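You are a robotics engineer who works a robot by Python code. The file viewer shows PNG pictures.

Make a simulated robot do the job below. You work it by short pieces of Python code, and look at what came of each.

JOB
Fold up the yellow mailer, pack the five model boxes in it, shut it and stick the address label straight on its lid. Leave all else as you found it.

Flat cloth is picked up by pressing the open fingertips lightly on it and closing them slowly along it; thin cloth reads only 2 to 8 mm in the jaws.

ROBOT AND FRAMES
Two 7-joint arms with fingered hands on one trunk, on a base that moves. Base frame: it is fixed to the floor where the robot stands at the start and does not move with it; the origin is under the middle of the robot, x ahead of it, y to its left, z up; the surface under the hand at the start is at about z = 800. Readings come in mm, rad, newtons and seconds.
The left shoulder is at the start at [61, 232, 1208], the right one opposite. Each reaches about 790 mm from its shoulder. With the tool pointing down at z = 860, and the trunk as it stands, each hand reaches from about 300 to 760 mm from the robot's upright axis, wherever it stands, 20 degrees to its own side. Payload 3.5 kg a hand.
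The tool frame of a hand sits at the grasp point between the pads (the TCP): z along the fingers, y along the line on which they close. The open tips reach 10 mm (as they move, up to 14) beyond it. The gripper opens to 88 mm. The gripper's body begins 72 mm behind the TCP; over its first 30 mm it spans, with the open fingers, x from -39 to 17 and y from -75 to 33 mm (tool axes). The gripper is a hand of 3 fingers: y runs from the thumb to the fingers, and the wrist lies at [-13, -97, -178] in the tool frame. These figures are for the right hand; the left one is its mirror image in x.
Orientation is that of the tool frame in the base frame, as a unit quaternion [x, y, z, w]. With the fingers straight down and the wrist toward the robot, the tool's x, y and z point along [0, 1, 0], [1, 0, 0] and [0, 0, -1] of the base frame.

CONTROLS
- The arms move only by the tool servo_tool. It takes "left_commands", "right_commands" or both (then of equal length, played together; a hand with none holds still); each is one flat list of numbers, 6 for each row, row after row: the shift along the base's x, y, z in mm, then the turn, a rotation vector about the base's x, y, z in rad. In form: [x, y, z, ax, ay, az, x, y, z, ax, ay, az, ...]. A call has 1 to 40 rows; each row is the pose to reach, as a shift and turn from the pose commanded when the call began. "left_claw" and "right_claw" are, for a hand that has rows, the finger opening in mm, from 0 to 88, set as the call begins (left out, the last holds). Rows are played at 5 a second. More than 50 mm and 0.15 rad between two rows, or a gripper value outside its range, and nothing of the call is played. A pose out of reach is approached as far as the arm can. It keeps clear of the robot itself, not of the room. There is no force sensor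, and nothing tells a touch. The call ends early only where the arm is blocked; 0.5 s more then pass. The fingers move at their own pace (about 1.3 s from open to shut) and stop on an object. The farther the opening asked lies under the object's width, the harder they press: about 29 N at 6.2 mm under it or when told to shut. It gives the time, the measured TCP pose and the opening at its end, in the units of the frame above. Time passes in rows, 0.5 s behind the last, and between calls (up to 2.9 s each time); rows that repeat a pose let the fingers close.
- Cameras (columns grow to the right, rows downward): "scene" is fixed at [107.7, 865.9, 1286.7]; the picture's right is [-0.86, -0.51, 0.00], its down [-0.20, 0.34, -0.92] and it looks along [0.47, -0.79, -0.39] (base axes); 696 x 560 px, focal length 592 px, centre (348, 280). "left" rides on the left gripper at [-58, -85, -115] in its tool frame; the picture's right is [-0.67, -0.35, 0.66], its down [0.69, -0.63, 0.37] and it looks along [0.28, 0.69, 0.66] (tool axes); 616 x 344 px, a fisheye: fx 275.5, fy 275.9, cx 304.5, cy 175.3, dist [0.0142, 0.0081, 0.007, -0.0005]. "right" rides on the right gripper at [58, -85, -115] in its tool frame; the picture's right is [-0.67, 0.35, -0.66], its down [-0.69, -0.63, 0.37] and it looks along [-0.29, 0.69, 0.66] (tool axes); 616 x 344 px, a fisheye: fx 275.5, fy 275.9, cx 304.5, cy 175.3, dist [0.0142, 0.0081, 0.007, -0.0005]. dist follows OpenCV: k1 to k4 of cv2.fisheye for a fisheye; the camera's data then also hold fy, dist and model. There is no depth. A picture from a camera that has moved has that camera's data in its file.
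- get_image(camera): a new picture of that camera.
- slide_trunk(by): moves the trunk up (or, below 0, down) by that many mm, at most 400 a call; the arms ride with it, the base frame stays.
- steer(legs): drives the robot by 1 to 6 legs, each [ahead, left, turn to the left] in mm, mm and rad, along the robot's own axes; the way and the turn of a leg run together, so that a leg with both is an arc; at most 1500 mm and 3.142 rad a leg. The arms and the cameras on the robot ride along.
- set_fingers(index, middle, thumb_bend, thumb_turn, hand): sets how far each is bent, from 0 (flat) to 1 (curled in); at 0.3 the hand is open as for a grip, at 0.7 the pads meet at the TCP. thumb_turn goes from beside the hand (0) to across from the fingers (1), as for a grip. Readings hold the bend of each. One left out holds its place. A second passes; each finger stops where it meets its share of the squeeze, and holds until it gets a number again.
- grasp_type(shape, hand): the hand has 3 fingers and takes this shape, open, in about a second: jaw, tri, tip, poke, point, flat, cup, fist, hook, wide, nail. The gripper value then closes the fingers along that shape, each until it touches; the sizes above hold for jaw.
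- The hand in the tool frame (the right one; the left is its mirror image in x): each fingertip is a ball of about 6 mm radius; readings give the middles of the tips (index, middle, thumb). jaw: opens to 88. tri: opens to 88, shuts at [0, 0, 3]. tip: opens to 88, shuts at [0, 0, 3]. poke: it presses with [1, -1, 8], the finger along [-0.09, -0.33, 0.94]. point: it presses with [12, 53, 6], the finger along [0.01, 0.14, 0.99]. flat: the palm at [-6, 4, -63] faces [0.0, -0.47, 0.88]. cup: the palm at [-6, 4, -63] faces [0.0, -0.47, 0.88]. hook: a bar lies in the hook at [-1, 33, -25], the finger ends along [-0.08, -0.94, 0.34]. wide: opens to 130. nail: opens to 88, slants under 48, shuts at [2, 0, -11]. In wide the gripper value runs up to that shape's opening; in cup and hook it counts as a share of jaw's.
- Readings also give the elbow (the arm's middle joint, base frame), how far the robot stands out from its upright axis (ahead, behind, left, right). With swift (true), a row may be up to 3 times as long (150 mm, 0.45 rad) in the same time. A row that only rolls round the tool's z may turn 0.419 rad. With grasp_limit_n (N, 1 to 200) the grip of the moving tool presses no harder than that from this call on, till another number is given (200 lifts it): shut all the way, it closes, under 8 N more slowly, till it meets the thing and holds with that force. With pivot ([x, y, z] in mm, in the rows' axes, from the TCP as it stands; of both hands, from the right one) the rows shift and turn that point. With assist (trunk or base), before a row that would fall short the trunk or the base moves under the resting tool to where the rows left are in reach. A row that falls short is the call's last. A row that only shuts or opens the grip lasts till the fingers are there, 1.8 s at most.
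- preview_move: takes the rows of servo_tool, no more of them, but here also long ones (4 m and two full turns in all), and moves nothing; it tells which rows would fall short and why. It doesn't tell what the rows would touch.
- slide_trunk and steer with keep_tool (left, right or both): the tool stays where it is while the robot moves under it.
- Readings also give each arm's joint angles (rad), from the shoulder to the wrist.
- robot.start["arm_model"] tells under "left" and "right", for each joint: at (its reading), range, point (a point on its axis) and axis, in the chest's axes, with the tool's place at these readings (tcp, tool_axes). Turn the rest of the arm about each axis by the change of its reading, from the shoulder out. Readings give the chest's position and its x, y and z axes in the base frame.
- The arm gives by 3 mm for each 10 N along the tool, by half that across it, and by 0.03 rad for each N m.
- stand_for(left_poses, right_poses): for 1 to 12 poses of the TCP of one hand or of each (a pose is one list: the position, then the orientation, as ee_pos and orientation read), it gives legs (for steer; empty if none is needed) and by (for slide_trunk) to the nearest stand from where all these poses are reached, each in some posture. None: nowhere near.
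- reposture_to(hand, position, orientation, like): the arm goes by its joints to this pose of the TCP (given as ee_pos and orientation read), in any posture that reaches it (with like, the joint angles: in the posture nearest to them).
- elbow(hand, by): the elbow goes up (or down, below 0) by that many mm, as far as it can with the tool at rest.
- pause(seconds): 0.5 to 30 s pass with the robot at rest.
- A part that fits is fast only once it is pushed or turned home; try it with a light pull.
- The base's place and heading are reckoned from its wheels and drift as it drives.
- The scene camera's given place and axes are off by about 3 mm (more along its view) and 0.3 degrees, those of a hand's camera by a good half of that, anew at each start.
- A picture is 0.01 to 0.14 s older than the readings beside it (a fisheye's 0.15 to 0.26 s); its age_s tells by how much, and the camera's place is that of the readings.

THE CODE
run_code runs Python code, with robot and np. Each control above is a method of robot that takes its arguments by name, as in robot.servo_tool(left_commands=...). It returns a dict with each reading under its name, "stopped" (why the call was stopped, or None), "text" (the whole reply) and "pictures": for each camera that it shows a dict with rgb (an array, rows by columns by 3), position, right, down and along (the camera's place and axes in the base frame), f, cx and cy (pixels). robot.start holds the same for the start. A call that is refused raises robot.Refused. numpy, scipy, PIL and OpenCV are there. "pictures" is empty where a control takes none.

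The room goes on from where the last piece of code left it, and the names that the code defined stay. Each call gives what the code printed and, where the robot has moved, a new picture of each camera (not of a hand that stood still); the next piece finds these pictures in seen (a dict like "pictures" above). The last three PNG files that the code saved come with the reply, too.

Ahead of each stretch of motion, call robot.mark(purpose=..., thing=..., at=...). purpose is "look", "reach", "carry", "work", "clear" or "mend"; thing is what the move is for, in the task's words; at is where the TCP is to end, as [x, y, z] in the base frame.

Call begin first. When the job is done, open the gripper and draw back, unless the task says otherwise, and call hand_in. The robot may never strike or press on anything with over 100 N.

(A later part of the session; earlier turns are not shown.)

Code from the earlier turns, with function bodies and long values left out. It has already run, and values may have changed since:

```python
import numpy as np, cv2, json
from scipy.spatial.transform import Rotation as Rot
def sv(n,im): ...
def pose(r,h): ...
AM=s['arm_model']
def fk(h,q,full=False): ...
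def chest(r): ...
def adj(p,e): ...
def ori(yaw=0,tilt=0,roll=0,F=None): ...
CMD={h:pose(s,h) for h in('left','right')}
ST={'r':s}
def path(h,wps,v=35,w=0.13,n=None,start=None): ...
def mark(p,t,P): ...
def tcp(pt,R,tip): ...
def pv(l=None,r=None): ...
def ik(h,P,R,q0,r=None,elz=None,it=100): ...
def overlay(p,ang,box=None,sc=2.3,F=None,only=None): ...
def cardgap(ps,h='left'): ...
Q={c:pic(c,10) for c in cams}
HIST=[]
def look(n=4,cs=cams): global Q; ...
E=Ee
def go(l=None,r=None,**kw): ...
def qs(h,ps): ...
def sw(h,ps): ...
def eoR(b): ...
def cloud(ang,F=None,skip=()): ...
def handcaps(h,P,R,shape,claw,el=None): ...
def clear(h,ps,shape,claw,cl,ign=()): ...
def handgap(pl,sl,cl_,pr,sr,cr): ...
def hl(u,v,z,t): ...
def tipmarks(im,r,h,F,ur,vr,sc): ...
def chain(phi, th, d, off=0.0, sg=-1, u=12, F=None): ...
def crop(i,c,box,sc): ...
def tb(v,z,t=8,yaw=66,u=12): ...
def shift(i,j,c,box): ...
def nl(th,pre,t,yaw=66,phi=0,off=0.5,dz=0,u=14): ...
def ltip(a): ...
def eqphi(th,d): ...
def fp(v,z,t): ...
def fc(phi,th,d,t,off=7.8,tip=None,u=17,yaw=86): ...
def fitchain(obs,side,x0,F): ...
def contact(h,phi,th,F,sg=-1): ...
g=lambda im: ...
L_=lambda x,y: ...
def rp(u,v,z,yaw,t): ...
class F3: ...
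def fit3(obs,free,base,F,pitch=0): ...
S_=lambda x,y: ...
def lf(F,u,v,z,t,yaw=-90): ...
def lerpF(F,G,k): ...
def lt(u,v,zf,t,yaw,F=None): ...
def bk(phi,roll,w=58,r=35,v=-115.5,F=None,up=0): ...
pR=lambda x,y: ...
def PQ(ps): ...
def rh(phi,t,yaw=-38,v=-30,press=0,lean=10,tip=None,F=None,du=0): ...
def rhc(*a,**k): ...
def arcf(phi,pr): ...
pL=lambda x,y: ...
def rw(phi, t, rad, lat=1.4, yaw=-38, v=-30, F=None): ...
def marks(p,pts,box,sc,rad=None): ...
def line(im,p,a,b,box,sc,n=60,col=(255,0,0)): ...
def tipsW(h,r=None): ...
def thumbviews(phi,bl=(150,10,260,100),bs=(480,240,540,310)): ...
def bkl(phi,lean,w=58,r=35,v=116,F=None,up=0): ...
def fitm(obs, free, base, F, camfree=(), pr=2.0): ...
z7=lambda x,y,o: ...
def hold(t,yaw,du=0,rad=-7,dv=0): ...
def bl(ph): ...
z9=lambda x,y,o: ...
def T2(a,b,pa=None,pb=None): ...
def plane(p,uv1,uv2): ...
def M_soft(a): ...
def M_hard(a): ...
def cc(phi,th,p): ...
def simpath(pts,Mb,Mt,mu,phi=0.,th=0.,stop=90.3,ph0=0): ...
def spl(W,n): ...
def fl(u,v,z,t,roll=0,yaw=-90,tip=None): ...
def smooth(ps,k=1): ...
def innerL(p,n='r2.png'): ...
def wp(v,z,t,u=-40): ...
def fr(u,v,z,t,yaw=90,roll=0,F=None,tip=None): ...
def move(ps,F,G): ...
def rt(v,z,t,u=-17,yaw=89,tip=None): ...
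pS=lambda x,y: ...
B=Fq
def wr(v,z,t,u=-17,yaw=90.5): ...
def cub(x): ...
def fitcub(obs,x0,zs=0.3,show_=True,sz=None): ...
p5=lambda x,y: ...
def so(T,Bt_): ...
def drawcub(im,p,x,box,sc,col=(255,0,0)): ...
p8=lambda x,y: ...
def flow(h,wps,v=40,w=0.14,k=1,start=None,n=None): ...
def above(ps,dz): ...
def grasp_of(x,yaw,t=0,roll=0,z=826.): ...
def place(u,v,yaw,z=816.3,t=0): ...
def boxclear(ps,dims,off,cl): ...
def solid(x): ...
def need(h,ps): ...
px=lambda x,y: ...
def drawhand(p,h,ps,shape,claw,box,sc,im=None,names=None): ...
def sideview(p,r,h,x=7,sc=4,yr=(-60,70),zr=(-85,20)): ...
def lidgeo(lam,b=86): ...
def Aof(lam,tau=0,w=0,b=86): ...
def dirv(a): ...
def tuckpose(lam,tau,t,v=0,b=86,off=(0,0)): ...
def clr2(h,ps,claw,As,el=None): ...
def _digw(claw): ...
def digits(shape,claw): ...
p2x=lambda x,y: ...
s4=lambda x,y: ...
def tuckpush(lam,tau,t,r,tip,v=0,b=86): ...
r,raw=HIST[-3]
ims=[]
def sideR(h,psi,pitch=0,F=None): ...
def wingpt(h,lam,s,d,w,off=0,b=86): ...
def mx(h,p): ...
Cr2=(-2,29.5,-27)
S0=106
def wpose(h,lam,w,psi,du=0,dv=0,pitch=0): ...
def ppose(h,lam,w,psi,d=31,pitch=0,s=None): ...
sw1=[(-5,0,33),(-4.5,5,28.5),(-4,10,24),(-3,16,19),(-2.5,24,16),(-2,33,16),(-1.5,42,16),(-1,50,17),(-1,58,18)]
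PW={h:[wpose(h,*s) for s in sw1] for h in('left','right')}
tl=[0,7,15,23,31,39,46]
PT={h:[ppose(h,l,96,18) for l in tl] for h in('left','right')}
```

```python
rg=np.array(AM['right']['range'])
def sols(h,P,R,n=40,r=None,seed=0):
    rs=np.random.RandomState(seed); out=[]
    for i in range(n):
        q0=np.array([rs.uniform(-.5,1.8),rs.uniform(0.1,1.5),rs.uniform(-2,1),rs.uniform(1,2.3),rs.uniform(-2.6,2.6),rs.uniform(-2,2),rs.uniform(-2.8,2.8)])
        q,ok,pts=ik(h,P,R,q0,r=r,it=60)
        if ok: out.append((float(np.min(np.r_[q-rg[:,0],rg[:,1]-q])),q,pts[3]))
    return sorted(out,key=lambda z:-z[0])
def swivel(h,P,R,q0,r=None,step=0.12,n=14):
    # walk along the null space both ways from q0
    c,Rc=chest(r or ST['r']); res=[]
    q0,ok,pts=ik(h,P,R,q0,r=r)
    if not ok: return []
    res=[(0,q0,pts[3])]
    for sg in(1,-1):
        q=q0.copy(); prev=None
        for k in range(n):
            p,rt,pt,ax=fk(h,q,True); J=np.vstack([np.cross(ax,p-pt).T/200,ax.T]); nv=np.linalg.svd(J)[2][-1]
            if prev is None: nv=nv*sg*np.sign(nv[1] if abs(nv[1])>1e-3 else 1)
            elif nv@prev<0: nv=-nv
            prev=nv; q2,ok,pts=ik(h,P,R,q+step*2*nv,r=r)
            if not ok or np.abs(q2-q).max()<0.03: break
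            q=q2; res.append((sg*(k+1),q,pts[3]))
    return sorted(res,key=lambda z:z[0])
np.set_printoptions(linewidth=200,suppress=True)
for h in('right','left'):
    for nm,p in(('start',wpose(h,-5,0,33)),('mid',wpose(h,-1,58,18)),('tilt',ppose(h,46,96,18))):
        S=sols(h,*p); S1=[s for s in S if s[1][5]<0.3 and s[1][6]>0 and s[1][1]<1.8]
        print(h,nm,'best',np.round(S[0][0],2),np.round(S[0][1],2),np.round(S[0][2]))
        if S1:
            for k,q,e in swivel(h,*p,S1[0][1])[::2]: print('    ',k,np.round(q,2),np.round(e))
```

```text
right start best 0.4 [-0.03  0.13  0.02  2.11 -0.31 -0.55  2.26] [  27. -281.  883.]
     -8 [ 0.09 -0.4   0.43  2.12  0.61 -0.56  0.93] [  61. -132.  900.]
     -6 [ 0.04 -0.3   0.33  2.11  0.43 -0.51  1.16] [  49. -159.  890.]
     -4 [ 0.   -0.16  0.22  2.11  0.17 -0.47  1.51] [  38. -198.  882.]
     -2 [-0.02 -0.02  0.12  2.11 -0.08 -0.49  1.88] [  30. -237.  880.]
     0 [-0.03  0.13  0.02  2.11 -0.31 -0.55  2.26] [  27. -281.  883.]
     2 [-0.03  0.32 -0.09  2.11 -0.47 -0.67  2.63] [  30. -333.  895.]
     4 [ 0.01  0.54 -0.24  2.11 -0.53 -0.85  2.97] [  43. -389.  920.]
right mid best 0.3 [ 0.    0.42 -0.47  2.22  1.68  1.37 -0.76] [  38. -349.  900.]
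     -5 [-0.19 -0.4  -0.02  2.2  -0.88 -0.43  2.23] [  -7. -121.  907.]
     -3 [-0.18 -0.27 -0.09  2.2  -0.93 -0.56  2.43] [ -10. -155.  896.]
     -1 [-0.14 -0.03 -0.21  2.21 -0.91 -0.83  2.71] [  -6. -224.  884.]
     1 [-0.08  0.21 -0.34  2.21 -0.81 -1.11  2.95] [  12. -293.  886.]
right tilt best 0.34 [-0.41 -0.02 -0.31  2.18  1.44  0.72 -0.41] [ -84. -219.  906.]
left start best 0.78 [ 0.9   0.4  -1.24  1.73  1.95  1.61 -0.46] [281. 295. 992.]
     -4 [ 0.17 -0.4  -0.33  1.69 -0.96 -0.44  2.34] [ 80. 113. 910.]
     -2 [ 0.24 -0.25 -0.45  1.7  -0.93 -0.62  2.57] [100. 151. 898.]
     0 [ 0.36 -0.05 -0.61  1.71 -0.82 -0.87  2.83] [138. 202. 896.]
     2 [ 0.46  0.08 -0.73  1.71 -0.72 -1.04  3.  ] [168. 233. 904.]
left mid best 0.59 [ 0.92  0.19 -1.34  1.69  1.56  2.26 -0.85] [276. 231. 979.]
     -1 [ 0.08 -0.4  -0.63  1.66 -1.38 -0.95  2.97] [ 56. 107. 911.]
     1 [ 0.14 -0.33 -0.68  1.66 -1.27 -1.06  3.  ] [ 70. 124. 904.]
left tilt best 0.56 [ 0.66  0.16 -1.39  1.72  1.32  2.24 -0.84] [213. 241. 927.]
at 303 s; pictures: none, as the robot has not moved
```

```python
rot=lambda ax,d:Rot.from_rotvec(np.array(ax,float)*np.radians(d)).as_matrix()
def wingR(h,lam,w,pitch,thumb_out=True,F=None):
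    F=F or B; s=1 if h=='right' else -1
    z=np.array([0,s,0.]); y=np.array([-1 if thumb_out else 1,0,0.]); R=np.stack([np.cross(y,z),y,z],1)
    return F.R@rot([0,-1,0],lam)@rot([0,0,-s],w)@rot([-s,0,0],pitch)@R
def wgrip(h,lam,w,pitch,lead=0,d=25,s=105,lamR=None,to=True):
    return tcp(wingpt(h,lam,s,d,w),wingR(h,lam if lamR is None else lamR,w+lead,pitch,to),mx(h,(-2,0,3)))
for pitch in (0,20,40,60,80):
    for h in('right','left'):
        seq=[wgrip(h,-5,0,pitch,20),wgrip(h,-3,32,pitch,20),wgrip(h,-2,64,pitch,12),wgrip(h,0,96,pitch,0),wgrip(h,46,96,pitch,0,lamR=min(pitch,46)*0.8)]
        print(pitch,h)
        for p in seq:
            S=sols(h,*p,n=24); a=[s for s in S if s[1][5]<0 and s[1][1]<1.9]; b=[s for s in S if s[1][5]>=0 and s[1][1]<1.9]
            print('    ',*[(round(x[0][0],2),np.round(x[0][1],1).tolist()) if x else None for x in(a,b)],np.round(B.l(p[0]+p[1]@mx(h,[-13,-97,-178]))))
```

```text
0 right
     (0.0, [0.7, 0.9, -0.4, 0.9, -2.9, -2.3, -2.4]) (0.74, [0.9, 1.1, -1.2, 1.0, -0.7, 2.1, -1.1]) [ 121. -335.  186.]
     (0.51, [1.2, 1.5, -1.9, 1.7, -2.1, -1.2, 2.5]) (0.84, [0.1, 0.8, 0.1, 1.7, -1.2, 1.3, -0.1]) [  -8. -316.  194.]
     (0.46, [-0.1, 0.8, 0.0, 2.1, 2.1, -0.6, -2.5]) (0.46, [-0.1, 0.8, -0.0, 2.1, -1.3, 0.5, 0.3]) [ -88. -255.  195.]
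     (0.27, [-0.1, 0.3, 0.0, 2.2, 1.1, -0.6, -1.9]) (0.23, [-0.1, 0.9, -0.3, 2.2, 2.6, 0.3, 2.6]) [-133. -181.  189.]
     (0.25, [-0.4, 0.5, -0.1, 2.3, 1.2, -0.2, -2.3]) (0.25, [-0.3, 0.6, -0.2, 2.3, 2.5, 0.1, 2.6]) [-201. -181.  139.]
0 left
     (0.22, [1.1, 0.1, -0.1, 0.6, 2.6, -2.3, -2.3]) (0.59, [1.3, 0.4, -1.3, 0.6, -0.7, 1.9, -0.9]) [121. 335. 186.]
     (0.71, [1.4, 0.8, -1.8, 1.6, -2.0, -0.8, 2.3]) (0.95, [0.7, 0.6, -0.7, 1.6, -1.1, 0.8, 0.0]) [ -8. 316. 194.]
     (0.64, [0.4, 0.3, -0.5, 1.9, 1.2, -0.6, -2.0]) (0.36, [1.1, 0.8, -1.4, 1.9, 2.0, 0.5, -2.6]) [-88. 255. 195.]
     (0.59, [0.4, 0.2, -0.7, 1.9, -0.1, -0.6, -0.9]) (0.44, [0.6, 0.4, -1.0, 1.9, 2.4, 0.7, 2.6]) [-133.  181.  189.]
     (0.51, [0.2, 0.2, -0.8, 2.0, -0.4, -0.4, -0.8]) (0.51, [0.3, 0.4, -0.9, 2.0, 2.3, 0.6, 2.5]) [-201.  181.  139.]
20 right
     (0.0, [0.9, 1.2, -1.0, 1.1, -2.9, -2.0, -2.5]) (0.92, [1.1, 1.2, -1.3, 1.1, -0.8, 1.9, -0.7]) [ 132. -321.  247.]
     (0.57, [0.3, 0.4, 0.4, 1.8, 2.3, -2.0, -1.7]) (0.77, [0.2, 0.9, 0.1, 1.7, -1.5, 1.4, 0.3]) [   7. -307.  255.]
     (0.39, [0.0, 1.1, -0.1, 2.1, 1.8, -0.5, -1.8]) (0.39, [0.0, 0.9, 0.0, 2.1, -1.8, 0.8, 1.0]) [ -72. -252.  256.]
     (0.18, [-0.0, 0.5, 0.1, 2.3, 1.0, -1.0, -1.2]) (0.14, [0.6, 1.5, -1.1, 2.4, 2.5, 0.7, -2.8]) [-118. -183.  251.]
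     (0.22, [-0.4, 0.4, -0.1, 2.3, 1.2, -0.4, -2.2]) (0.22, [-0.3, 0.7, -0.3, 2.3, 2.5, 0.2, 2.7]) [-199. -183.  149.]
20 left
     (0.31, [1.1, 0.2, -0.2, 0.7, 2.6, -2.2, -2.0]) (0.72, [1.5, 0.5, -1.7, 0.8, -0.5, 1.7, -0.6]) [132. 321. 247.]
     (0.82, [0.7, 0.4, -0.5, 1.6, 2.0, -1.2, -1.9]) (0.9, [1.0, 0.8, -1.0, 1.6, -1.1, 0.7, 0.5]) [  7. 307. 255.]
     (0.59, [0.6, 0.4, -0.6, 1.9, 1.1, -0.9, -1.2]) (0.32, [1.5, 0.8, -1.7, 1.9, 2.5, 0.4, -2.6]) [-72. 252. 256.]
     (0.51, [0.5, 0.2, -0.7, 2.0, 0.4, -1.1, -0.8]) (0.03, [0.9, 0.5, -1.0, 2.0, 2.8, 1.0, 2.5]) [-118.  183.  251.]
     (0.49, [0.0, 0.1, -0.7, 2.0, 0.1, -0.5, -1.3]) (0.48, [0.3, 0.4, -1.0, 2.0, 2.3, 0.7, 2.5]) [-199.  183.  149.]
40 right
     (0.0, [1.3, 1.2, -1.5, 1.1, -2.9, -1.9, -2.4]) (0.96, [1.2, 1.2, -1.4, 1.1, -1.0, 1.9, -0.4]) [ 148. -288.  298.]
     (0.55, [0.4, 0.7, 0.2, 1.7, 2.3, -2.0, -1.3]) (0.79, [0.4, 0.9, 0.0, 1.7, -1.8, 1.7, 0.6]) [  37. -285.  306.]
     (0.44, [0.2, 1.0, -0.0, 2.1, 1.8, -1.1, -1.2]) (0.44, [0.2, 0.8, 0.1, 2.1, -2.2, 1.5, 1.2]) [ -37. -243.  307.]
     (0.22, [0.2, 0.6, 0.1, 2.3, 1.2, -1.4, -0.7]) (0.07, [0.2, 0.5, 0.1, 2.3, -2.8, 1.6, 1.4]) [ -84. -187.  303.]
     (0.2, [-0.4, 0.3, -0.0, 2.3, 1.2, -0.5, -2.0]) (0.19, [-0.3, 0.8, -0.3, 2.3, 2.6, 0.2, 2.7]) [-196. -187.  159.]
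40 left
     (0.3, [1.3, 0.2, -0.5, 0.7, 2.6, -2.2, -1.8]) (0.64, [1.5, 0.4, -1.5, 0.7, -0.9, 1.8, -0.3]) [148. 288. 298.]
     (0.73, [0.9, 0.3, -0.4, 1.5, 1.9, -1.6, -1.4]) (0.98, [1.3, 0.8, -1.2, 1.5, -1.1, 0.8, 0.9]) [ 37. 285. 306.]
     (0.68, [0.7, 0.3, -0.5, 1.8, 1.3, -1.4, -0.9]) (0.0, [1.8, 0.8, -1.8, 1.9, -2.9, 0.2, -2.8]) [-37. 243. 307.]
     (0.56, [0.7, 0.3, -0.7, 2.0, 0.8, -1.4, -0.4]) (0.0, [0.5, -0.2, -0.3, 1.9, 2.9, 1.6, 1.3]) [-84. 187. 303.]
     (0.47, [0.0, 0.1, -0.7, 2.0, 0.2, -0.5, -1.3]) (0.45, [0.4, 0.4, -1.0, 2.1, 2.4, 0.7, 2.5]) [-196.  187.  159.]
60 right
     None (0.89, [1.5, 1.2, -1.6, 1.1, -1.2, 2.0, -0.2]) [ 169. -241.  334.]
     (0.43, [0.6, 0.9, -0.1, 1.6, 2.4, -2.1, -1.1]) (0.89, [1.0, 1.4, -1.0, 1.6, -1.1, 1.3, 0.7]) [  79. -254.  341.]
     (0.59, [0.4, 0.8, 0.1, 1.9, 2.0, -1.9, -0.7]) (0.56, [1.7, 1.6, -1.9, 2.0, -0.8, 0.6, 1.2]) [  14. -231.  343.]
     (0.37, [0.4, 0.8, 0.0, 2.1, 1.6, -1.7, -0.4]) (0.33, [1.4, 1.6, -1.6, 2.2, -1.9, 0.4, 2.6]) [ -33. -192.  341.]
     (0.11, [-0.3, 0.5, -0.0, 2.4, 0.9, -0.7, -1.3]) (0.08, [-0.1, 1.2, -0.4, 2.4, 2.7, 0.5, 2.9]) [-181. -192.  204.]
60 left
     None None [169. 241. 334.]
     (0.75, [1.1, 0.3, -0.5, 1.3, 2.1, -1.8, -1.1]) (1.05, [1.5, 0.6, -1.3, 1.3, -1.2, 1.2, 1.0]) [ 79. 254. 341.]
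     (0.88, [1.2, 0.6, -1.0, 1.6, 1.8, -1.1, -0.7]) (0.87, [1.7, 0.7, -1.7, 1.6, -1.2, 0.5, 1.8]) [ 14. 231. 343.]
     (0.72, [1.0, 0.3, -0.7, 1.8, 1.3, -1.5, -0.2]) (0.02, [2.1, 0.6, -2.2, 1.8, -2.8, 0.2, -2.1]) [-33. 192. 341.]
     (0.39, [0.1, 0.1, -0.6, 2.1, 0.4, -1.0, -1.1]) (0.17, [0.6, 0.5, -1.1, 2.1, 2.7, 1.0, 2.5]) [-181.  192.  204.]
80 right
     None (0.73, [1.6, 1.0, -1.8, 1.0, -1.3, 2.1, -0.1]) [ 191. -184.  350.]
     (0.22, [0.9, 1.0, -0.5, 1.4, 2.6, -2.2, -0.8]) (1.09, [1.3, 1.3, -1.2, 1.4, -1.4, 1.7, 0.8]) [ 127. -217.  357.]
     (0.56, [0.7, 1.0, -0.2, 1.7, 2.3, -1.9, -0.5]) (0.83, [0.7, 1.0, -0.3, 1.7, -2.0, 1.8, 1.4]) [  73. -217.  359.]
     (0.61, [0.5, 0.8, -0.1, 1.9, 2.0, -1.9, -0.1]) (0.57, [1.4, 1.5, -1.5, 1.9, -1.3, 0.8, 2.0]) [  27. -198.  358.]
     (0.11, [-0.1, 0.6, 0.1, 2.4, 1.2, -1.2, -0.8]) (0.1, [-0.1, 0.5, 0.1, 2.4, -2.6, 1.3, 1.5]) [-143. -198.  254.]
80 left
     None None [191. 184. 350.]
     (0.49, [1.4, 0.3, -0.7, 0.9, 2.4, -2.0, -0.9]) (0.82, [1.6, 0.4, -1.5, 0.9, -1.2, 1.6, 0.9]) [127. 217. 357.]
     (0.8, [1.2, 0.4, -0.8, 1.3, 2.1, -1.7, -0.5]) (0.97, [1.7, 0.6, -1.6, 1.3, -1.1, 1.0, 1.6]) [ 73. 217. 359.]
     (0.97, [1.4, 0.6, -1.1, 1.5, 1.8, -1.2, -0.2]) (0.69, [1.9, 0.6, -1.9, 1.5, -1.0, 0.5, 2.2]) [ 27. 198. 358.]
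     (0.4, [0.4, 0.1, -0.6, 2.1, 0.7, -1.4, -0.6]) (0.0, [0.1, -0.4, -0.3, 2.1, 2.8, 1.6, 1.0]) [-143.  198.  254.]
at 303 s; pictures: none, as the robot has not moved
```

```python
GV=(0,-22,-39); S0=92
def wp(h,lam,w,psi,pitch=20,du=0,dv=0,dz=0):
    P,R=tcp(wingpt(h,lam,S0,63,w),wingR(h,lam,90-psi,pitch),mx(h,GV)); return P+B.R@np.array([du,dv*(1 if h=='left' else -1),dz]),R
def pp(h,lam,w,psi,lamR,sh=0,d=24,s=79,pitch=20):
    P,R=tcp(wingpt(h,lam,s,d,w),wingR(h,lamR,90-psi,pitch),mx(h,(0,0,3))); return P+B.R@np.array([sh,0,0]),R
def build(pitch):
    sw1=[(-5,0,46),(-4.5,6,40.5),(-4,12,35),(-3.5,19,28.5),(-3,27,21),(-2.5,36,14),(-2,46,8),(-1.5,56,3),(-1,66,-1),(-1,75,-4)]
    return sw1,{h:[wp(h,*s,pitch=pitch) for s in sw1] for h in('left','right')}
sw1,PW=build(20)
for s,p,c in zip(sw1,PW['right'],clr2('right',PW['right'],46,[Aof(s[0],52,s[1]) for s in sw1])): print(s,np.round(B.l(p[0])),np.round(B.l(p[0]+p[1]@[-13,-97,-178])),list(c.items())[:6])
```

```text
(-5, 0, 46) [  99. -128.  151.] [  62. -312.  227.] [('th3', (-9, 'wR')), ('th2', (-4, 'wR')), ('md1', (-1, 'lid')), ('ix1', (2, 'wR')), ('th1', (12, 'wR')), ('palm2', (22, 'wR'))]
(-4.5, 6, 40.5) [  95. -129.  151.] [  40. -308.  229.] [('th3', (-9, 'wR')), ('th2', (-4, 'wR')), ('md1', (-1, 'lid')), ('ix1', (3, 'wR')), ('th1', (12, 'wR')), ('palm2', (22, 'wR'))]
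(-4, 12, 35) [  92. -129.  151.] [  19. -302.  230.] [('th3', (-9, 'wR')), ('th2', (-4, 'wR')), ('md1', (-1, 'lid')), ('ix1', (3, 'lid')), ('th1', (12, 'wR')), ('palm2', (22, 'wR'))]
(-3.5, 19, 28.5) [  88. -129.  152.] [  -4. -292.  231.] [('th3', (-9, 'wR')), ('th2', (-4, 'wR')), ('md1', (-1, 'lid')), ('ix1', (3, 'lid')), ('th1', (12, 'wR')), ('palm2', (22, 'wR'))]
(-3, 27, 21) [  84. -129.  152.] [ -29. -278.  231.] [('th3', (-9, 'wR')), ('th2', (-4, 'wR')), ('md1', (-1, 'lid')), ('ix1', (3, 'lid')), ('th1', (12, 'wR')), ('palm2', (22, 'wR'))]
(-2.5, 36, 14) [  79. -127.  152.] [ -52. -261.  231.] [('th3', (-9, 'wR')), ('th2', (-4, 'wR')), ('md1', (0, 'lid')), ('ix1', (4, 'lid')), ('th1', (11, 'wR')), ('palm2', (22, 'wR'))]
(-2, 46, 8) [  73. -123.  152.] [ -72. -242.  231.] [('th3', (-9, 'wR')), ('th2', (-4, 'wR')), ('md1', (2, 'lid')), ('ix1', (7, 'lid')), ('th1', (10, 'wR')), ('palm2', (22, 'wR'))]
(-1.5, 56, 3) [  67. -118.  152.] [ -88. -223.  230.] [('th3', (-9, 'wR')), ('th2', (-4, 'wR')), ('md1', (4, 'lid')), ('ix1', (9, 'lid')), ('th1', (9, 'wR')), ('palm2', (22, 'wR'))]
(-1, 66, -1) [  63. -111.  152.] [-100. -205.  228.] [('th3', (-9, 'wR')), ('th2', (-4, 'wR')), ('md1', (6, 'lid')), ('th1', (8, 'wR')), ('ix1', (10, 'lid')), ('palm2', (22, 'wR'))]
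(-1, 75, -4) [  61. -103.  152.] [-107. -189.  228.] [('th3', (-9, 'wR')), ('th2', (-4, 'wR')), ('th1', (6, 'wR')), ('md1', (7, 'lid')), ('ix1', (11, 'lid')), ('palm2', (22, 'wR'))]
at 303 s; pictures: none, as the robot has not moved
```

```python
GV=(0,-21.5,-30); S0=102
sw1=[(-5,0,40),(-4.5,6,34.5),(-4,12,29),(-3.5,19,22.5),(-3,27,15.5),(-2.5,36,9),(-2,46,4),(-1.5,56,0),(-1,66,-3),(-1,75,-5)]
PW={h:[wp(h,*s) for s in sw1] for h in('left','right')}
for s,p,c in zip(sw1,PW['right'],clr2('right',PW['right'],46,[Aof(s[0],52,s[1]) for s in sw1])): print(s,np.round(B.l(p[0])),np.round(B.l(p[0]+p[1]@[-13,-97,-178])),list(c.items())[:6])
tl=[(-1,-1,0),(7,4,11),(15,8,23),(23,12,35),(31,15,46),(38,17,55),(44,18,61)]
PT={h:[pp(h,l,96,-5,lr,sh,d=31,s=91) for l,lr,sh in tl] for h in('left','right')}
for s,p,c in zip(tl,PT['right'],clr2('right',[(p[0]-B.R@[t[2],0,0],p[1]) for p,t in zip(PT['right'],tl)],3,[Aof(t[0],52,96) for t in tl])): print(s,np.round(B.l(p[0])),np.round(B.l(p[0]+p[1]@[-13,-97,-178])),list(c.items())[2:9])
pre={h:wp(h,-5,0,40,du=-6,dv=62) for h in('left','right')}
rel=[tuckpush(-3,106,62,48,(-2,51,0)),tuckpush(-4,86,58,56,(-2,51,0)),tuckpush(-5,66,52,70,(-2,51,0))]
aR=rel+flow('right',[(B.w(-22,-30,240),ori(10,40,0,B)),(B.w(-5,-150,215),ori(70,25,-15,B)),(pre['right'][0]+B.R@[-25,-15,15],pre['right'][1]),pre['right']],v=40,w=0.14,start=rel[-1])
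aL=flow('left',[(pre['left'][0]+B.R@[-25,15,8],pre['left'][1]),pre['left']],v=40,w=0.14,n=len(aR))
print(len(aR),len(aL)); 
for p,c in zip(aR,clr2('right',aR,[90,75,60]+[46]*(len(aR)-3),[Aof(-3,106),Aof(-4,86),Aof(-5,66)]+[Aof(-5,52)]*(len(aR)-3))): print(np.round(B.l(p[0])),np.round(B.l(p[0]+p[1]@[-13,-97,-178])),list(c.items())[:2])
print([list(c.values())[0][0] for c in clr2('left',aL,46,[Aof(-5,52)]*len(aL))],cardgap(aL+PW['left']))
print(pv(aL+PW['left']+PT['left'][2::2],aR+PW['right']+PT['right'][2::2]))
```

```text
(-5, 0, 40) [  98. -135.  164.] [  42. -314.  242.] [('th2', (-3, 'wR')), ('th3', (-3, 'wR')), ('md1', (-2, 'wR')), ('ix1', (2, 'wR')), ('th1', (7, 'wR')), ('md2', (23, 'wR'))]
(-4.5, 6, 34.5) [  94. -135.  164.] [  20. -308.  244.] [('th2', (-3, 'wR')), ('th3', (-3, 'wR')), ('md1', (-1, 'wR')), ('ix1', (2, 'wR')), ('th1', (7, 'wR')), ('md2', (24, 'wR'))]
(-4, 12, 29) [  90. -136.  165.] [  -0. -299.  244.] [('th2', (-3, 'wR')), ('th3', (-3, 'wR')), ('md1', (-1, 'wR')), ('ix1', (3, 'wR')), ('th1', (7, 'wR')), ('md2', (24, 'wR'))]
(-3.5, 19, 22.5) [  85. -135.  165.] [ -24. -287.  245.] [('th2', (-3, 'wR')), ('th3', (-3, 'wR')), ('md1', (0, 'wR')), ('ix1', (3, 'wR')), ('th1', (7, 'wR')), ('md2', (25, 'wR'))]
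(-3, 27, 15.5) [  80. -134.  165.] [ -47. -271.  245.] [('th2', (-3, 'wR')), ('th3', (-3, 'wR')), ('md1', (1, 'wR')), ('ix1', (4, 'wR')), ('th1', (7, 'wR')), ('md2', (25, 'wR'))]
(-2.5, 36, 9) [  74. -132.  166.] [ -69. -253.  245.] [('th2', (-3, 'wR')), ('th3', (-3, 'wR')), ('md1', (3, 'lid')), ('ix1', (7, 'wR')), ('th1', (7, 'wR')), ('md2', (28, 'wR'))]
(-2, 46, 4) [  67. -127.  166.] [ -86. -235.  244.] [('th2', (-3, 'wR')), ('th3', (-3, 'wR')), ('th1', (6, 'wR')), ('md1', (7, 'lid')), ('ix1', (11, 'lid')), ('palm2', (32, 'wR'))]
(-1.5, 56, 0) [  60. -120.  166.] [-100. -217.  243.] [('th2', (-3, 'wR')), ('th3', (-3, 'wR')), ('th1', (6, 'wR')), ('md1', (10, 'lid')), ('ix1', (14, 'lid')), ('palm2', (32, 'wR'))]
(-1, 66, -3) [  55. -112.  166.] [-111. -200.  242.] [('th2', (-3, 'wR')), ('th3', (-3, 'wR')), ('th1', (5, 'wR')), ('md1', (13, 'lid')), ('ix1', (17, 'lid')), ('palm2', (32, 'wR'))]
(-1, 75, -5) [  53. -104.  166.] [-117. -186.  242.] [('th2', (-3, 'wR')), ('th3', (-3, 'wR')), ('th1', (4, 'wR')), ('md1', (14, 'lid')), ('ix1', (19, 'lid')), ('palm2', (32, 'wR'))]
(-1, -1, 0) [  50. -103.  166.] [-119. -185.  242.] [('md1', (-1, 'wR')), ('th2', (5, 'wR')), ('th3', (8, 'wR')), ('md2', (18, 'wR'))]
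(7, 4, 11) [  48. -103.  161.] [-127. -185.  222.] [('md1', (-1, 'wR')), ('th2', (5, 'wR')), ('th3', (7, 'wR')), ('md2', (18, 'wR'))]
(15, 8, 23) [  49. -103.  154.] [-130. -185.  203.] [('md1', (-1, 'wR')), ('th2', (5, 'wR')), ('th3', (7, 'wR')), ('md2', (18, 'wR'))]
(23, 12, 35) [  50. -103.  145.] [-132. -185.  181.] [('md1', (-1, 'wR')), ('th2', (5, 'wR')), ('th3', (6, 'wR')), ('md2', (18, 'wR'))]
(31, 15, 46) [  52. -103.  136.] [-132. -185.  162.] [('md1', (-1, 'wR')), ('th2', (5, 'wR')), ('th3', (5, 'wR')), ('ix2', (19, 'wR'))]
(38, 17, 55) [  54. -103.  126.] [-131. -185.  146.] [('md1', (0, 'wR')), ('th2', (5, 'wR')), ('th3', (5, 'wR')), ('ix2', (19, 'wR'))]
(44, 18, 61) [  55. -103.  117.] [-130. -185.  134.] [('md1', (0, 'wR')), ('th2', (4, 'wR')), ('th3', (5, 'wR')), ('palm1', (19, 'wR'))]
22 22
[ 17.   2. 173.] [-185.  -11.  171.] [('ix1', (-3, 't')), ('md1', (-2, 't'))]
[ 11.   2. 193.] [-191.  -11.  205.] [('ix1', (-7, 't')), ('md1', (-7, 't'))]
[  6.   2. 222.] [-194.  -11.  255.] [('ix1', (0, 't')), ('md1', (0, 't'))]
[ -8. -14. 231.] [-202.  -43.  284.] [('md1', (27, 't')), ('ix1', (28, 't'))]
[-18. -30. 237.] [-203.  -76.  307.] [('md1', (33, 't')), ('ix1', (35, 't'))]
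[-20. -47. 236.] [-196. -111.  315.] [('md1', (34, 't')), ('ix1', (38, 't'))]
[-17. -63. 233.] [-184. -145.  316.] [('md1', (33, 't')), ('md2', (38, 't'))]
[-15. -80. 230.] [-169. -178.  318.] [('md1', (32, 't')), ('md2', (35, 't'))]
[-12. -97. 226.] [-153. -209.  321.] [('md1', (32, 't')), ('md2', (33, 't'))]
[ -10. -114.  223.] [-135. -238.  325.] [('md1', (34, 't')), ('md2', (34, 't'))]
[  -8. -131.  219.] [-115. -264.  328.] [('md2', (37, 't')), ('md1', (38, 't'))]
[  -4. -146.  215.] [ -98. -285.  329.] [('md2', (42, 't')), ('md1', (44, 't'))]
[   2. -156.  212.] [ -86. -300.  324.] [('md2', (46, 't')), ('md1', (48, 't'))]
[  10. -163.  208.] [ -77. -312.  315.] [('md2', (50, 't')), ('md1', (52, 't'))]
[  18. -170.  204.] [ -67. -324.  305.] [('md1', (55, 't')), ('md2', (55, 't'))]
[  26. -177.  200.] [ -56. -335.  296.] [('md1', (56, 'wR')), ('md2', (60, 't'))]
[  34. -183.  196.] [ -45. -347.  287.] [('md1', (51, 'wR')), ('th1', (55, 'wR'))]
[  42. -190.  192.] [ -32. -358.  279.] [('md1', (46, 'wR')), ('th1', (51, 'wR'))]
[  50. -197.  188.] [ -19. -369.  271.] [('md1', (41, 'wR')), ('ix1', (48, 'wR'))]
[  58. -204.  184.] [  -6. -379.  264.] [('md1', (37, 'wR')), ('ix1', (43, 'wR'))]
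[  70. -206.  177.] [  12. -384.  256.] [('md1', (27, 'wR')), ('ix1', (32, 'wR'))]
[  92. -197.  164.] [  36. -376.  242.] [('md1', (4, 'wR')), ('ix1', (8, 'wR'))]
[100, 96, 93, 89, 85, 82, 78, 75, 72, 68, 65, 61, 58, 55, 51, 48, 45, 41, 38, 32, 20, 4] (np.float64(61.76724665414251), 'cam', 21)
right hand would fall short: row 4, 5, 6, 7, 8, 9, 10, 11, 12, 13, 14, 15, 16, 17, 18, 19, 20, 21, 22 (row 4: joint 4 at its end (1 is at the shoulder); short by 17.0 mm and 0.105 rad; another posture of the arm reaches the last pose; with assist the robot looks for a place from which the rows are in reach)
at 303 s; pictures: scene
```

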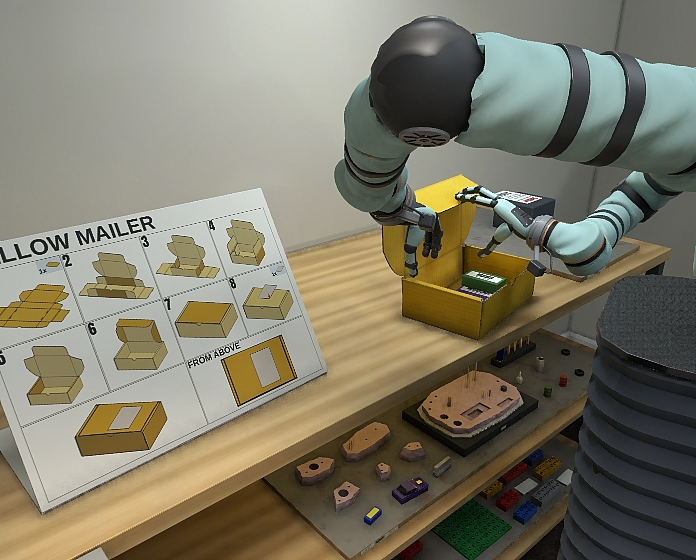

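```python
from scipy.spatial.transform import Slerp
WR=np.array([-13,-97,-178.])
rel=[tuckpush(-3,106,65,48,(-2,51,0)),tuckpush(-4,88,69,58,(-2,51,0)),tuckpush(-5,70,72,71,(-2,51,0))]
def bywrist(h,p0,p1,ctrl,n,ease=lambda t:t):
    m=mx(h,WR); C=[p0[0]+p0[1]@m]+ctrl+[p1[0]+p1[1]@m]; S=Slerp([0,1],Rot.from_matrix([p0[1],p1[1]])); out=[]
    for t in np.linspace(0,1,n+1)[1:]:
        c=[x.copy() for x in C]
        while len(c)>1: c=[a*(1-t)+b*t for a,b in zip(c,c[1:])]
        R=S(ease(t)).as_matrix(); out.append((c[0]-R@m,R))
    return out
pre={h:wp(h,-5,0,40,du=-8,dv=62) for h in('left','right')}
print(np.degrees(np.linalg.norm(Rot.from_matrix(pre['right'][1]@rel[-1][1].T).as_rotvec())))
aR=rel+bywrist('right',rel[-1],pre['right'],[B.w(-215,-170,170),B.w(-110,-390,215)],15)
for p,c,d in zip(aR,clr2('right',aR,[90,75,60]+[46]*(len(aR)-3),[Aof(-3,106),Aof(-4,88),Aof(-5,70)]+[Aof(-5,52)]*(len(aR)-3)),sw('right',aR)): print(np.round(B.l(p[0])),np.round(B.l(p[0]+p[1]@WR)),d,list(c.items())[:2])
aL=flow('left',[(pre['left'][0]+B.R@[-25,15,8],pre['left'][1]),pre['left']],v=40,w=0.14,n=len(aR))
print(pv(aL+PW['left']+PT['left'][2::2],aR+PW['right']+PT['right'][2::2]))
for h,a in(('left',aL),('right',aR)): print(np.round(qs(h,a+PW[h]+PT[h])[[8,len(a),len(a)+3,len(a)+6,len(a)+9,-4,-1]],2))
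```

```text
107.04087051876895
[ 20.   2. 172.] [-182.  -11.  159.] 320.0 [('ix1', (-3, 't')), ('md1', (-2, 't'))]
[ 17.   2. 187.] [-184.  -11.  161.] 319.0 [('ix1', (-8, 't')), ('md1', (-7, 't'))]
[ 18.   2. 210.] [-181.  -11.  172.] 312.0 [('ix1', (-1, 't')), ('md1', (-1, 't'))]
[ 10. -12. 213.] [-186.  -44.  172.] 296.0 [('md1', (27, 't')), ('ix1', (29, 't'))]
[  5. -27. 217.] [-188.  -77.  174.] 285.0 [('md1', (29, 't')), ('ix1', (32, 't'))]
[  1. -43. 219.] [-186. -111.  176.] 278.0 [('md1', (32, 't')), ('ix1', (36, 't'))]
[ -1. -59. 220.] [-181. -146.  179.] 277.0 [('md1', (34, 't')), ('ix1', (39, 't'))]
[ -1. -76. 221.] [-172. -179.  183.] 281.0 [('md1', (35, 't')), ('ix1', (42, 't'))]
[  0. -93. 220.] [-162. -212.  188.] 290.0 [('md1', (36, 't')), ('ix1', (44, 't'))]
[   3. -110.  218.] [-148. -243.  193.] 305.0 [('md1', (37, 't')), ('ix1', (46, 't'))]
[   8. -126.  214.] [-132. -273.  199.] 322.0 [('md1', (39, 't')), ('ix1', (48, 't'))]
[  15. -142.  210.] [-114. -299.  205.] 343.0 [('md1', (44, 't')), ('ix1', (52, 't'))]
[  23. -157.  205.] [ -93. -323.  212.] 365.0 [('md1', (50, 't')), ('th1', (51, 'wR'))]
[  33. -169.  198.] [ -71. -343.  218.] 388.0 [('th1', (44, 'wR')), ('md1', (57, 't'))]
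[  45. -180.  191.] [ -47. -359.  224.] 411.0 [('th1', (39, 'wR')), ('md1', (47, 'wR'))]
[  58. -189.  183.] [ -21. -370.  231.] 434.0 [('md1', (35, 'wR')), ('th1', (37, 'wR'))]
[  73. -195.  174.] [   6. -376.  237.] 456.0 [('md1', (22, 'wR')), ('ix1', (26, 'wR'))]
[  90. -197.  164.] [  34. -376.  242.] 477.0 [('md1', (6, 'wR')), ('ix1', (10, 'wR'))]
every row is in reach
[[ 1.33  1.11 -1.44  1.8  -0.71  0.6   0.95]
 [ 1.16  0.73 -1.18  1.42 -0.76  0.74  0.24]
 [ 1.27  0.85 -1.43  1.75 -0.74  0.05  0.74]
 [ 1.56  0.77 -1.81  1.97 -0.21 -0.75  0.91]
 [ 1.55  0.64 -1.78  2.01  0.07 -1.11  0.9 ]
 [ 1.39  0.57 -1.81  1.93 -0.23 -1.27  0.95]
 [ 1.31  0.51 -1.85  1.8  -0.41 -1.31  1.01]]
[[ 0.92  1.54 -1.73  2.34 -1.12 -1.45  2.34]
 [ 1.66  1.38 -2.32  1.58 -2.19 -1.17  2.9 ]
 [ 1.63  1.55 -2.26  1.9  -1.98 -0.73  2.45]
 [ 1.46  1.61 -2.07  2.21 -1.03 -0.63  1.47]
 [ 1.46  1.5  -2.08  2.34 -0.52 -0.95  1.19]
 [ 1.26  1.38 -2.04  2.25 -0.69 -1.28  1.28]
 [ 1.14  1.27 -2.02  2.11 -0.77 -1.42  1.34]]
at 303 s; pictures: scene
```

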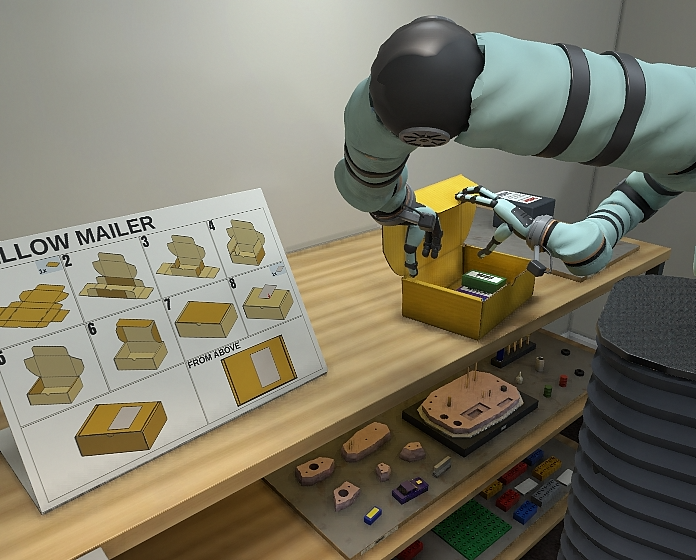

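```python
c=clr2('right',aR[3:],100,[Aof(-5,50)]*len(aR[3:])); m=[list(x.values())[0][0] for x in c]; print(m)
print(min(x[0] for x in handgap(aL,'wide',46,aR,'wide',100)),cardgap(aL))
if min(m)>5:
    mark('reach','side wings of the mailer lid',PW['right'][0][0])
    o=go(aL,aR,lc=46,grasp_limit_n=200)
    A1=Aof(-5,52)
    look(3); sv('l.png',overlay(Q['left'],A1,None,2)); sv('r.png',overlay(Q['right'],A1,None,2)); sv('s.png',overlay(Q['scene'],A1,(350,90,570,345),4))
```

```text
[13, 21, 27, 32, 35, 36, 37, 37, 39, 43, 48, 54, 52, 40, 26]
143 (np.float64(63.46207913141791), 'cam', 17)
t 307.8 stopped None
left tcp(box) [ 91.1 197.1 165.2] err [1.3 0.2 1.2] [-0.1  0.2  0.1] w 45.1 wide [0.49, 0.5, 0.5, 1.0]
   tips tool [[-4.8, 29.1, 3.0], [9.1, 28.9, 2.9], [-0.1, -29.7, 2.6]] box [[72.9, 174.0, 161.3], [77.8, 171.2, 174.1], [111.8, 218.4, 162.3]]
   q [1.094, 0.866, -1.134, 1.457, -0.745, 0.864, 0.143] elbow [294.6, 403.2, 1103.0]
right tcp(box) [  91.  -196.8  164. ] err [ 1.2  0.1 -0. ] [0.1 0.3 0. ] w 98.2 wide [0.26, 0.26, 0.12, 0.98]
   tips tool [[5.8, 55.8, -0.4], [-10.4, 56.0, -0.2], [0.5, -56.0, -2.7]] box [[53.0, -155.6, 162.2], [58.6, -151.7, 176.9], [124.8, -241.4, 161.3]]
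   q [1.609, 1.464, -2.328, 1.484, -2.218, -1.347, 3.005] elbow [205.8, -493.7, 1250.1]
chest [3.8, -1.4, 1186.9] [-1.4, 4.1, 0.002]
at 308 s; pictures: scene, right, left, l.png, r.png, s.png
```

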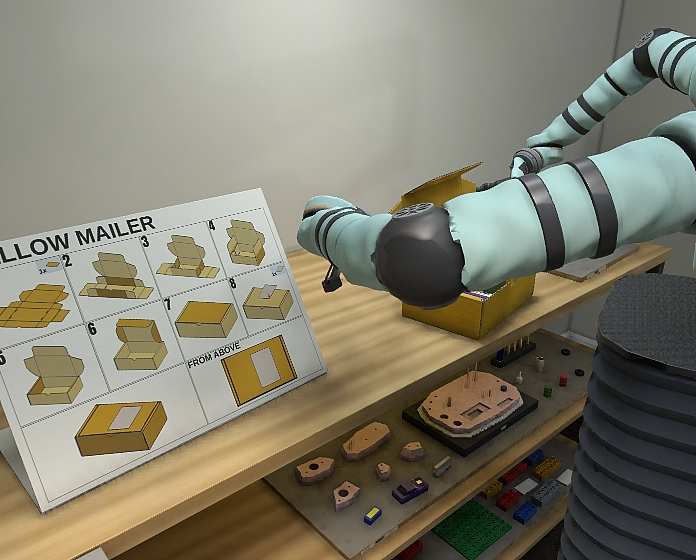

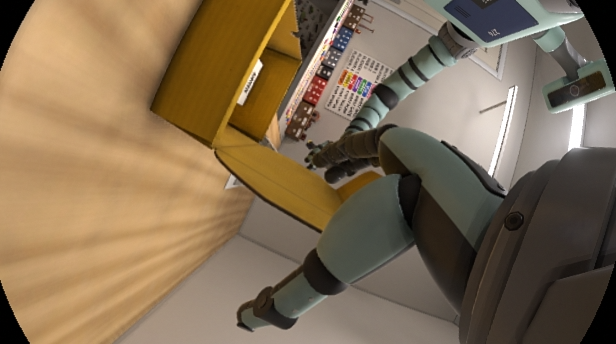

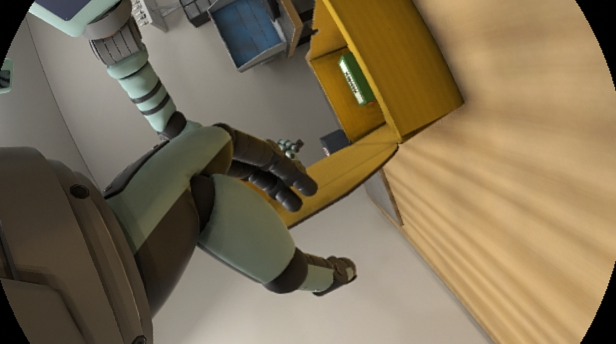

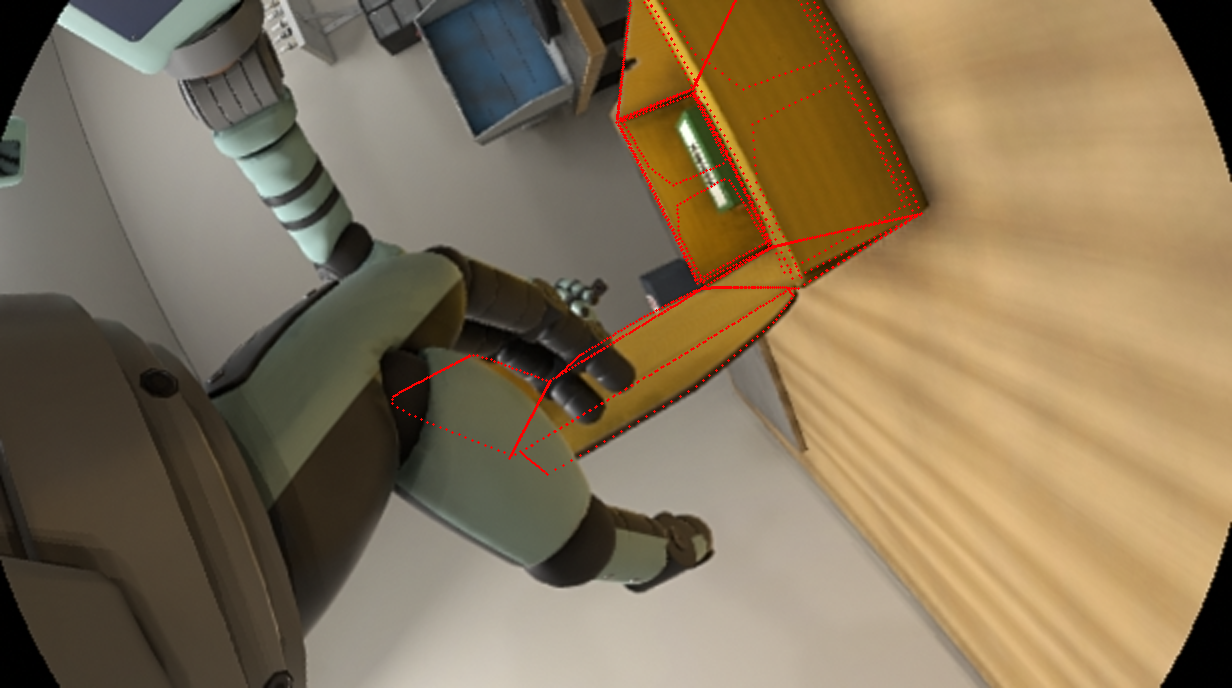

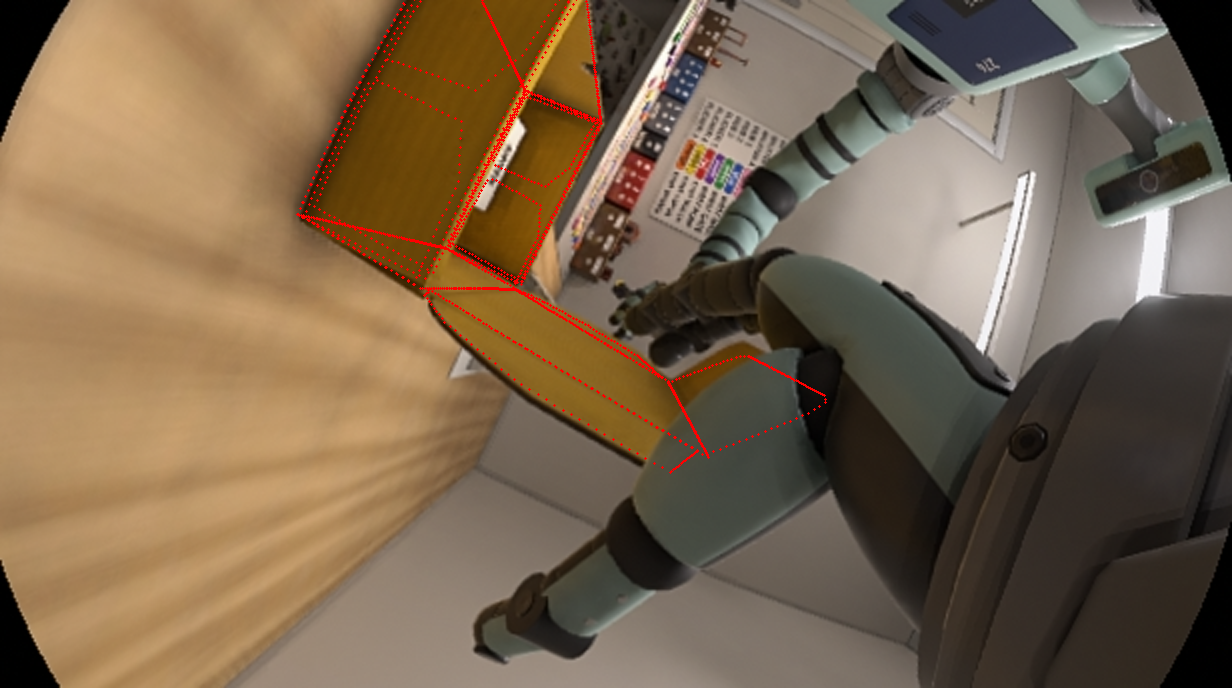

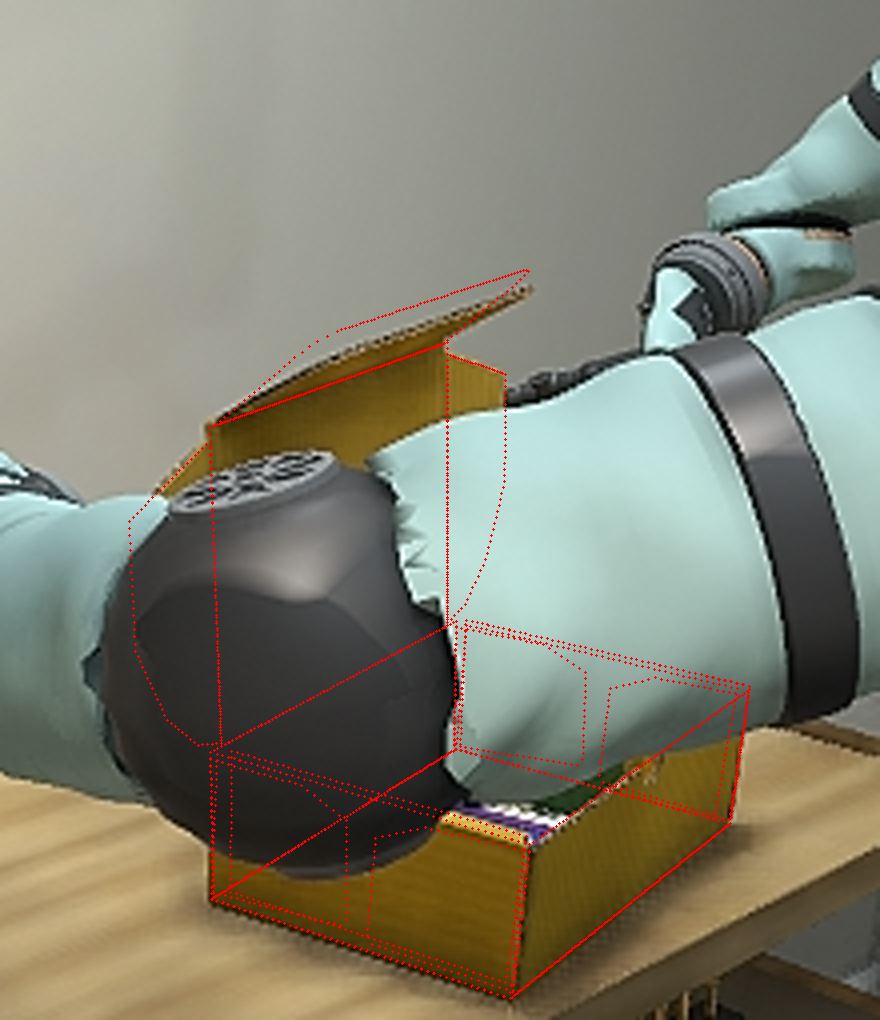

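```python
ent_={h:[wp(h,-5,0,40,du=-7,dv=42),wp(h,-5,0,40,du=-5,dv=20),wp(h,-5,0,40,du=-3,dv=5)] for h in('left','right')}
seq={h:ent_[h]+[wp(h,-5,1.5,38.5,du=-1)]+PW[h][1:6] for h in('left','right')}
t=pv(seq['left']+PW['left'][6:]+PT['left'],seq['right']+PW['right'][6:]+PT['right']); print(t)
print([list(c.items())[2:7] for c in clr2('right',[(p[0]-B.R@[t_[2],0,0],p[1]) for p,t_ in zip(PT['right'],tl)][-2:],3,[Aof(t_[0],61,96) for t_ in tl[-2:]])])
if 'every row' in t:
    mark('work','side wings of the mailer lid',PW['right'][-1][0])
    o=go(seq['left'],seq['right'],rc=46)
    A1=Aof(-2.5,60,36)
    look(3); sv('l.png',overlay(Q['left'],A1,None,2)); sv('r.png',overlay(Q['right'],A1,None,2)); sv('s.png',overlay(Q['scene'],A1,(350,90,570,345),4))
```

```text
every row is in reach
[[('md1', (0, 'wR')), ('th2', (5, 'wR')), ('th3', (5, 'wR')), ('palm2', (16, 't'))], [('md1', (0, 'wR')), ('th2', (4, 'wR')), ('th3', (5, 'wR')), ('palm2', (10, 't'))]]
t 310.3 stopped None
left tcp(box) [ 74.3 132.7 164.9] err [ 0.8  0.9 -0.6] [ 0.  -0.   0.1] w 48.1 wide [0.5, 0.49, 0.46, 1.0]
   tips tool [[-5.0, 27.4, 2.5], [9.0, 29.4, 3.4], [-0.1, -30.9, 2.3]] box [[70.5, 105.5, 159.5], [76.3, 102.7, 172.1], [81.2, 162.9, 163.7]]
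   q [1.491, 0.827, -1.737, 1.925, -0.354, -0.534, 0.855] elbow [334.7, 363.3, 1182.1]
right tcp(box) [  73.6 -131.5  164.3] err [ 0.1  0.3 -1.2] [-0.1  0.3  0. ] w 40.8 wide [0.57, 0.52, 0.51, 1.0]
   tips tool [[4.6, 21.4, 3.5], [-9.1, 25.7, 3.8], [0.2, -26.1, 1.9]] box [[71.7, -110.1, 158.8], [76.5, -105.1, 171.4], [79.4, -157.0, 163.2]]
   q [1.41, 1.628, -1.991, 2.136, -1.361, -0.527, 1.724] elbow [160.1, -518.5, 1244.6]
chest [3.6, -1.8, 1186.5] [-1.4, 4.1, 0.002]
at 311 s; pictures: scene, right, left, l.png, r.png, s.png
```

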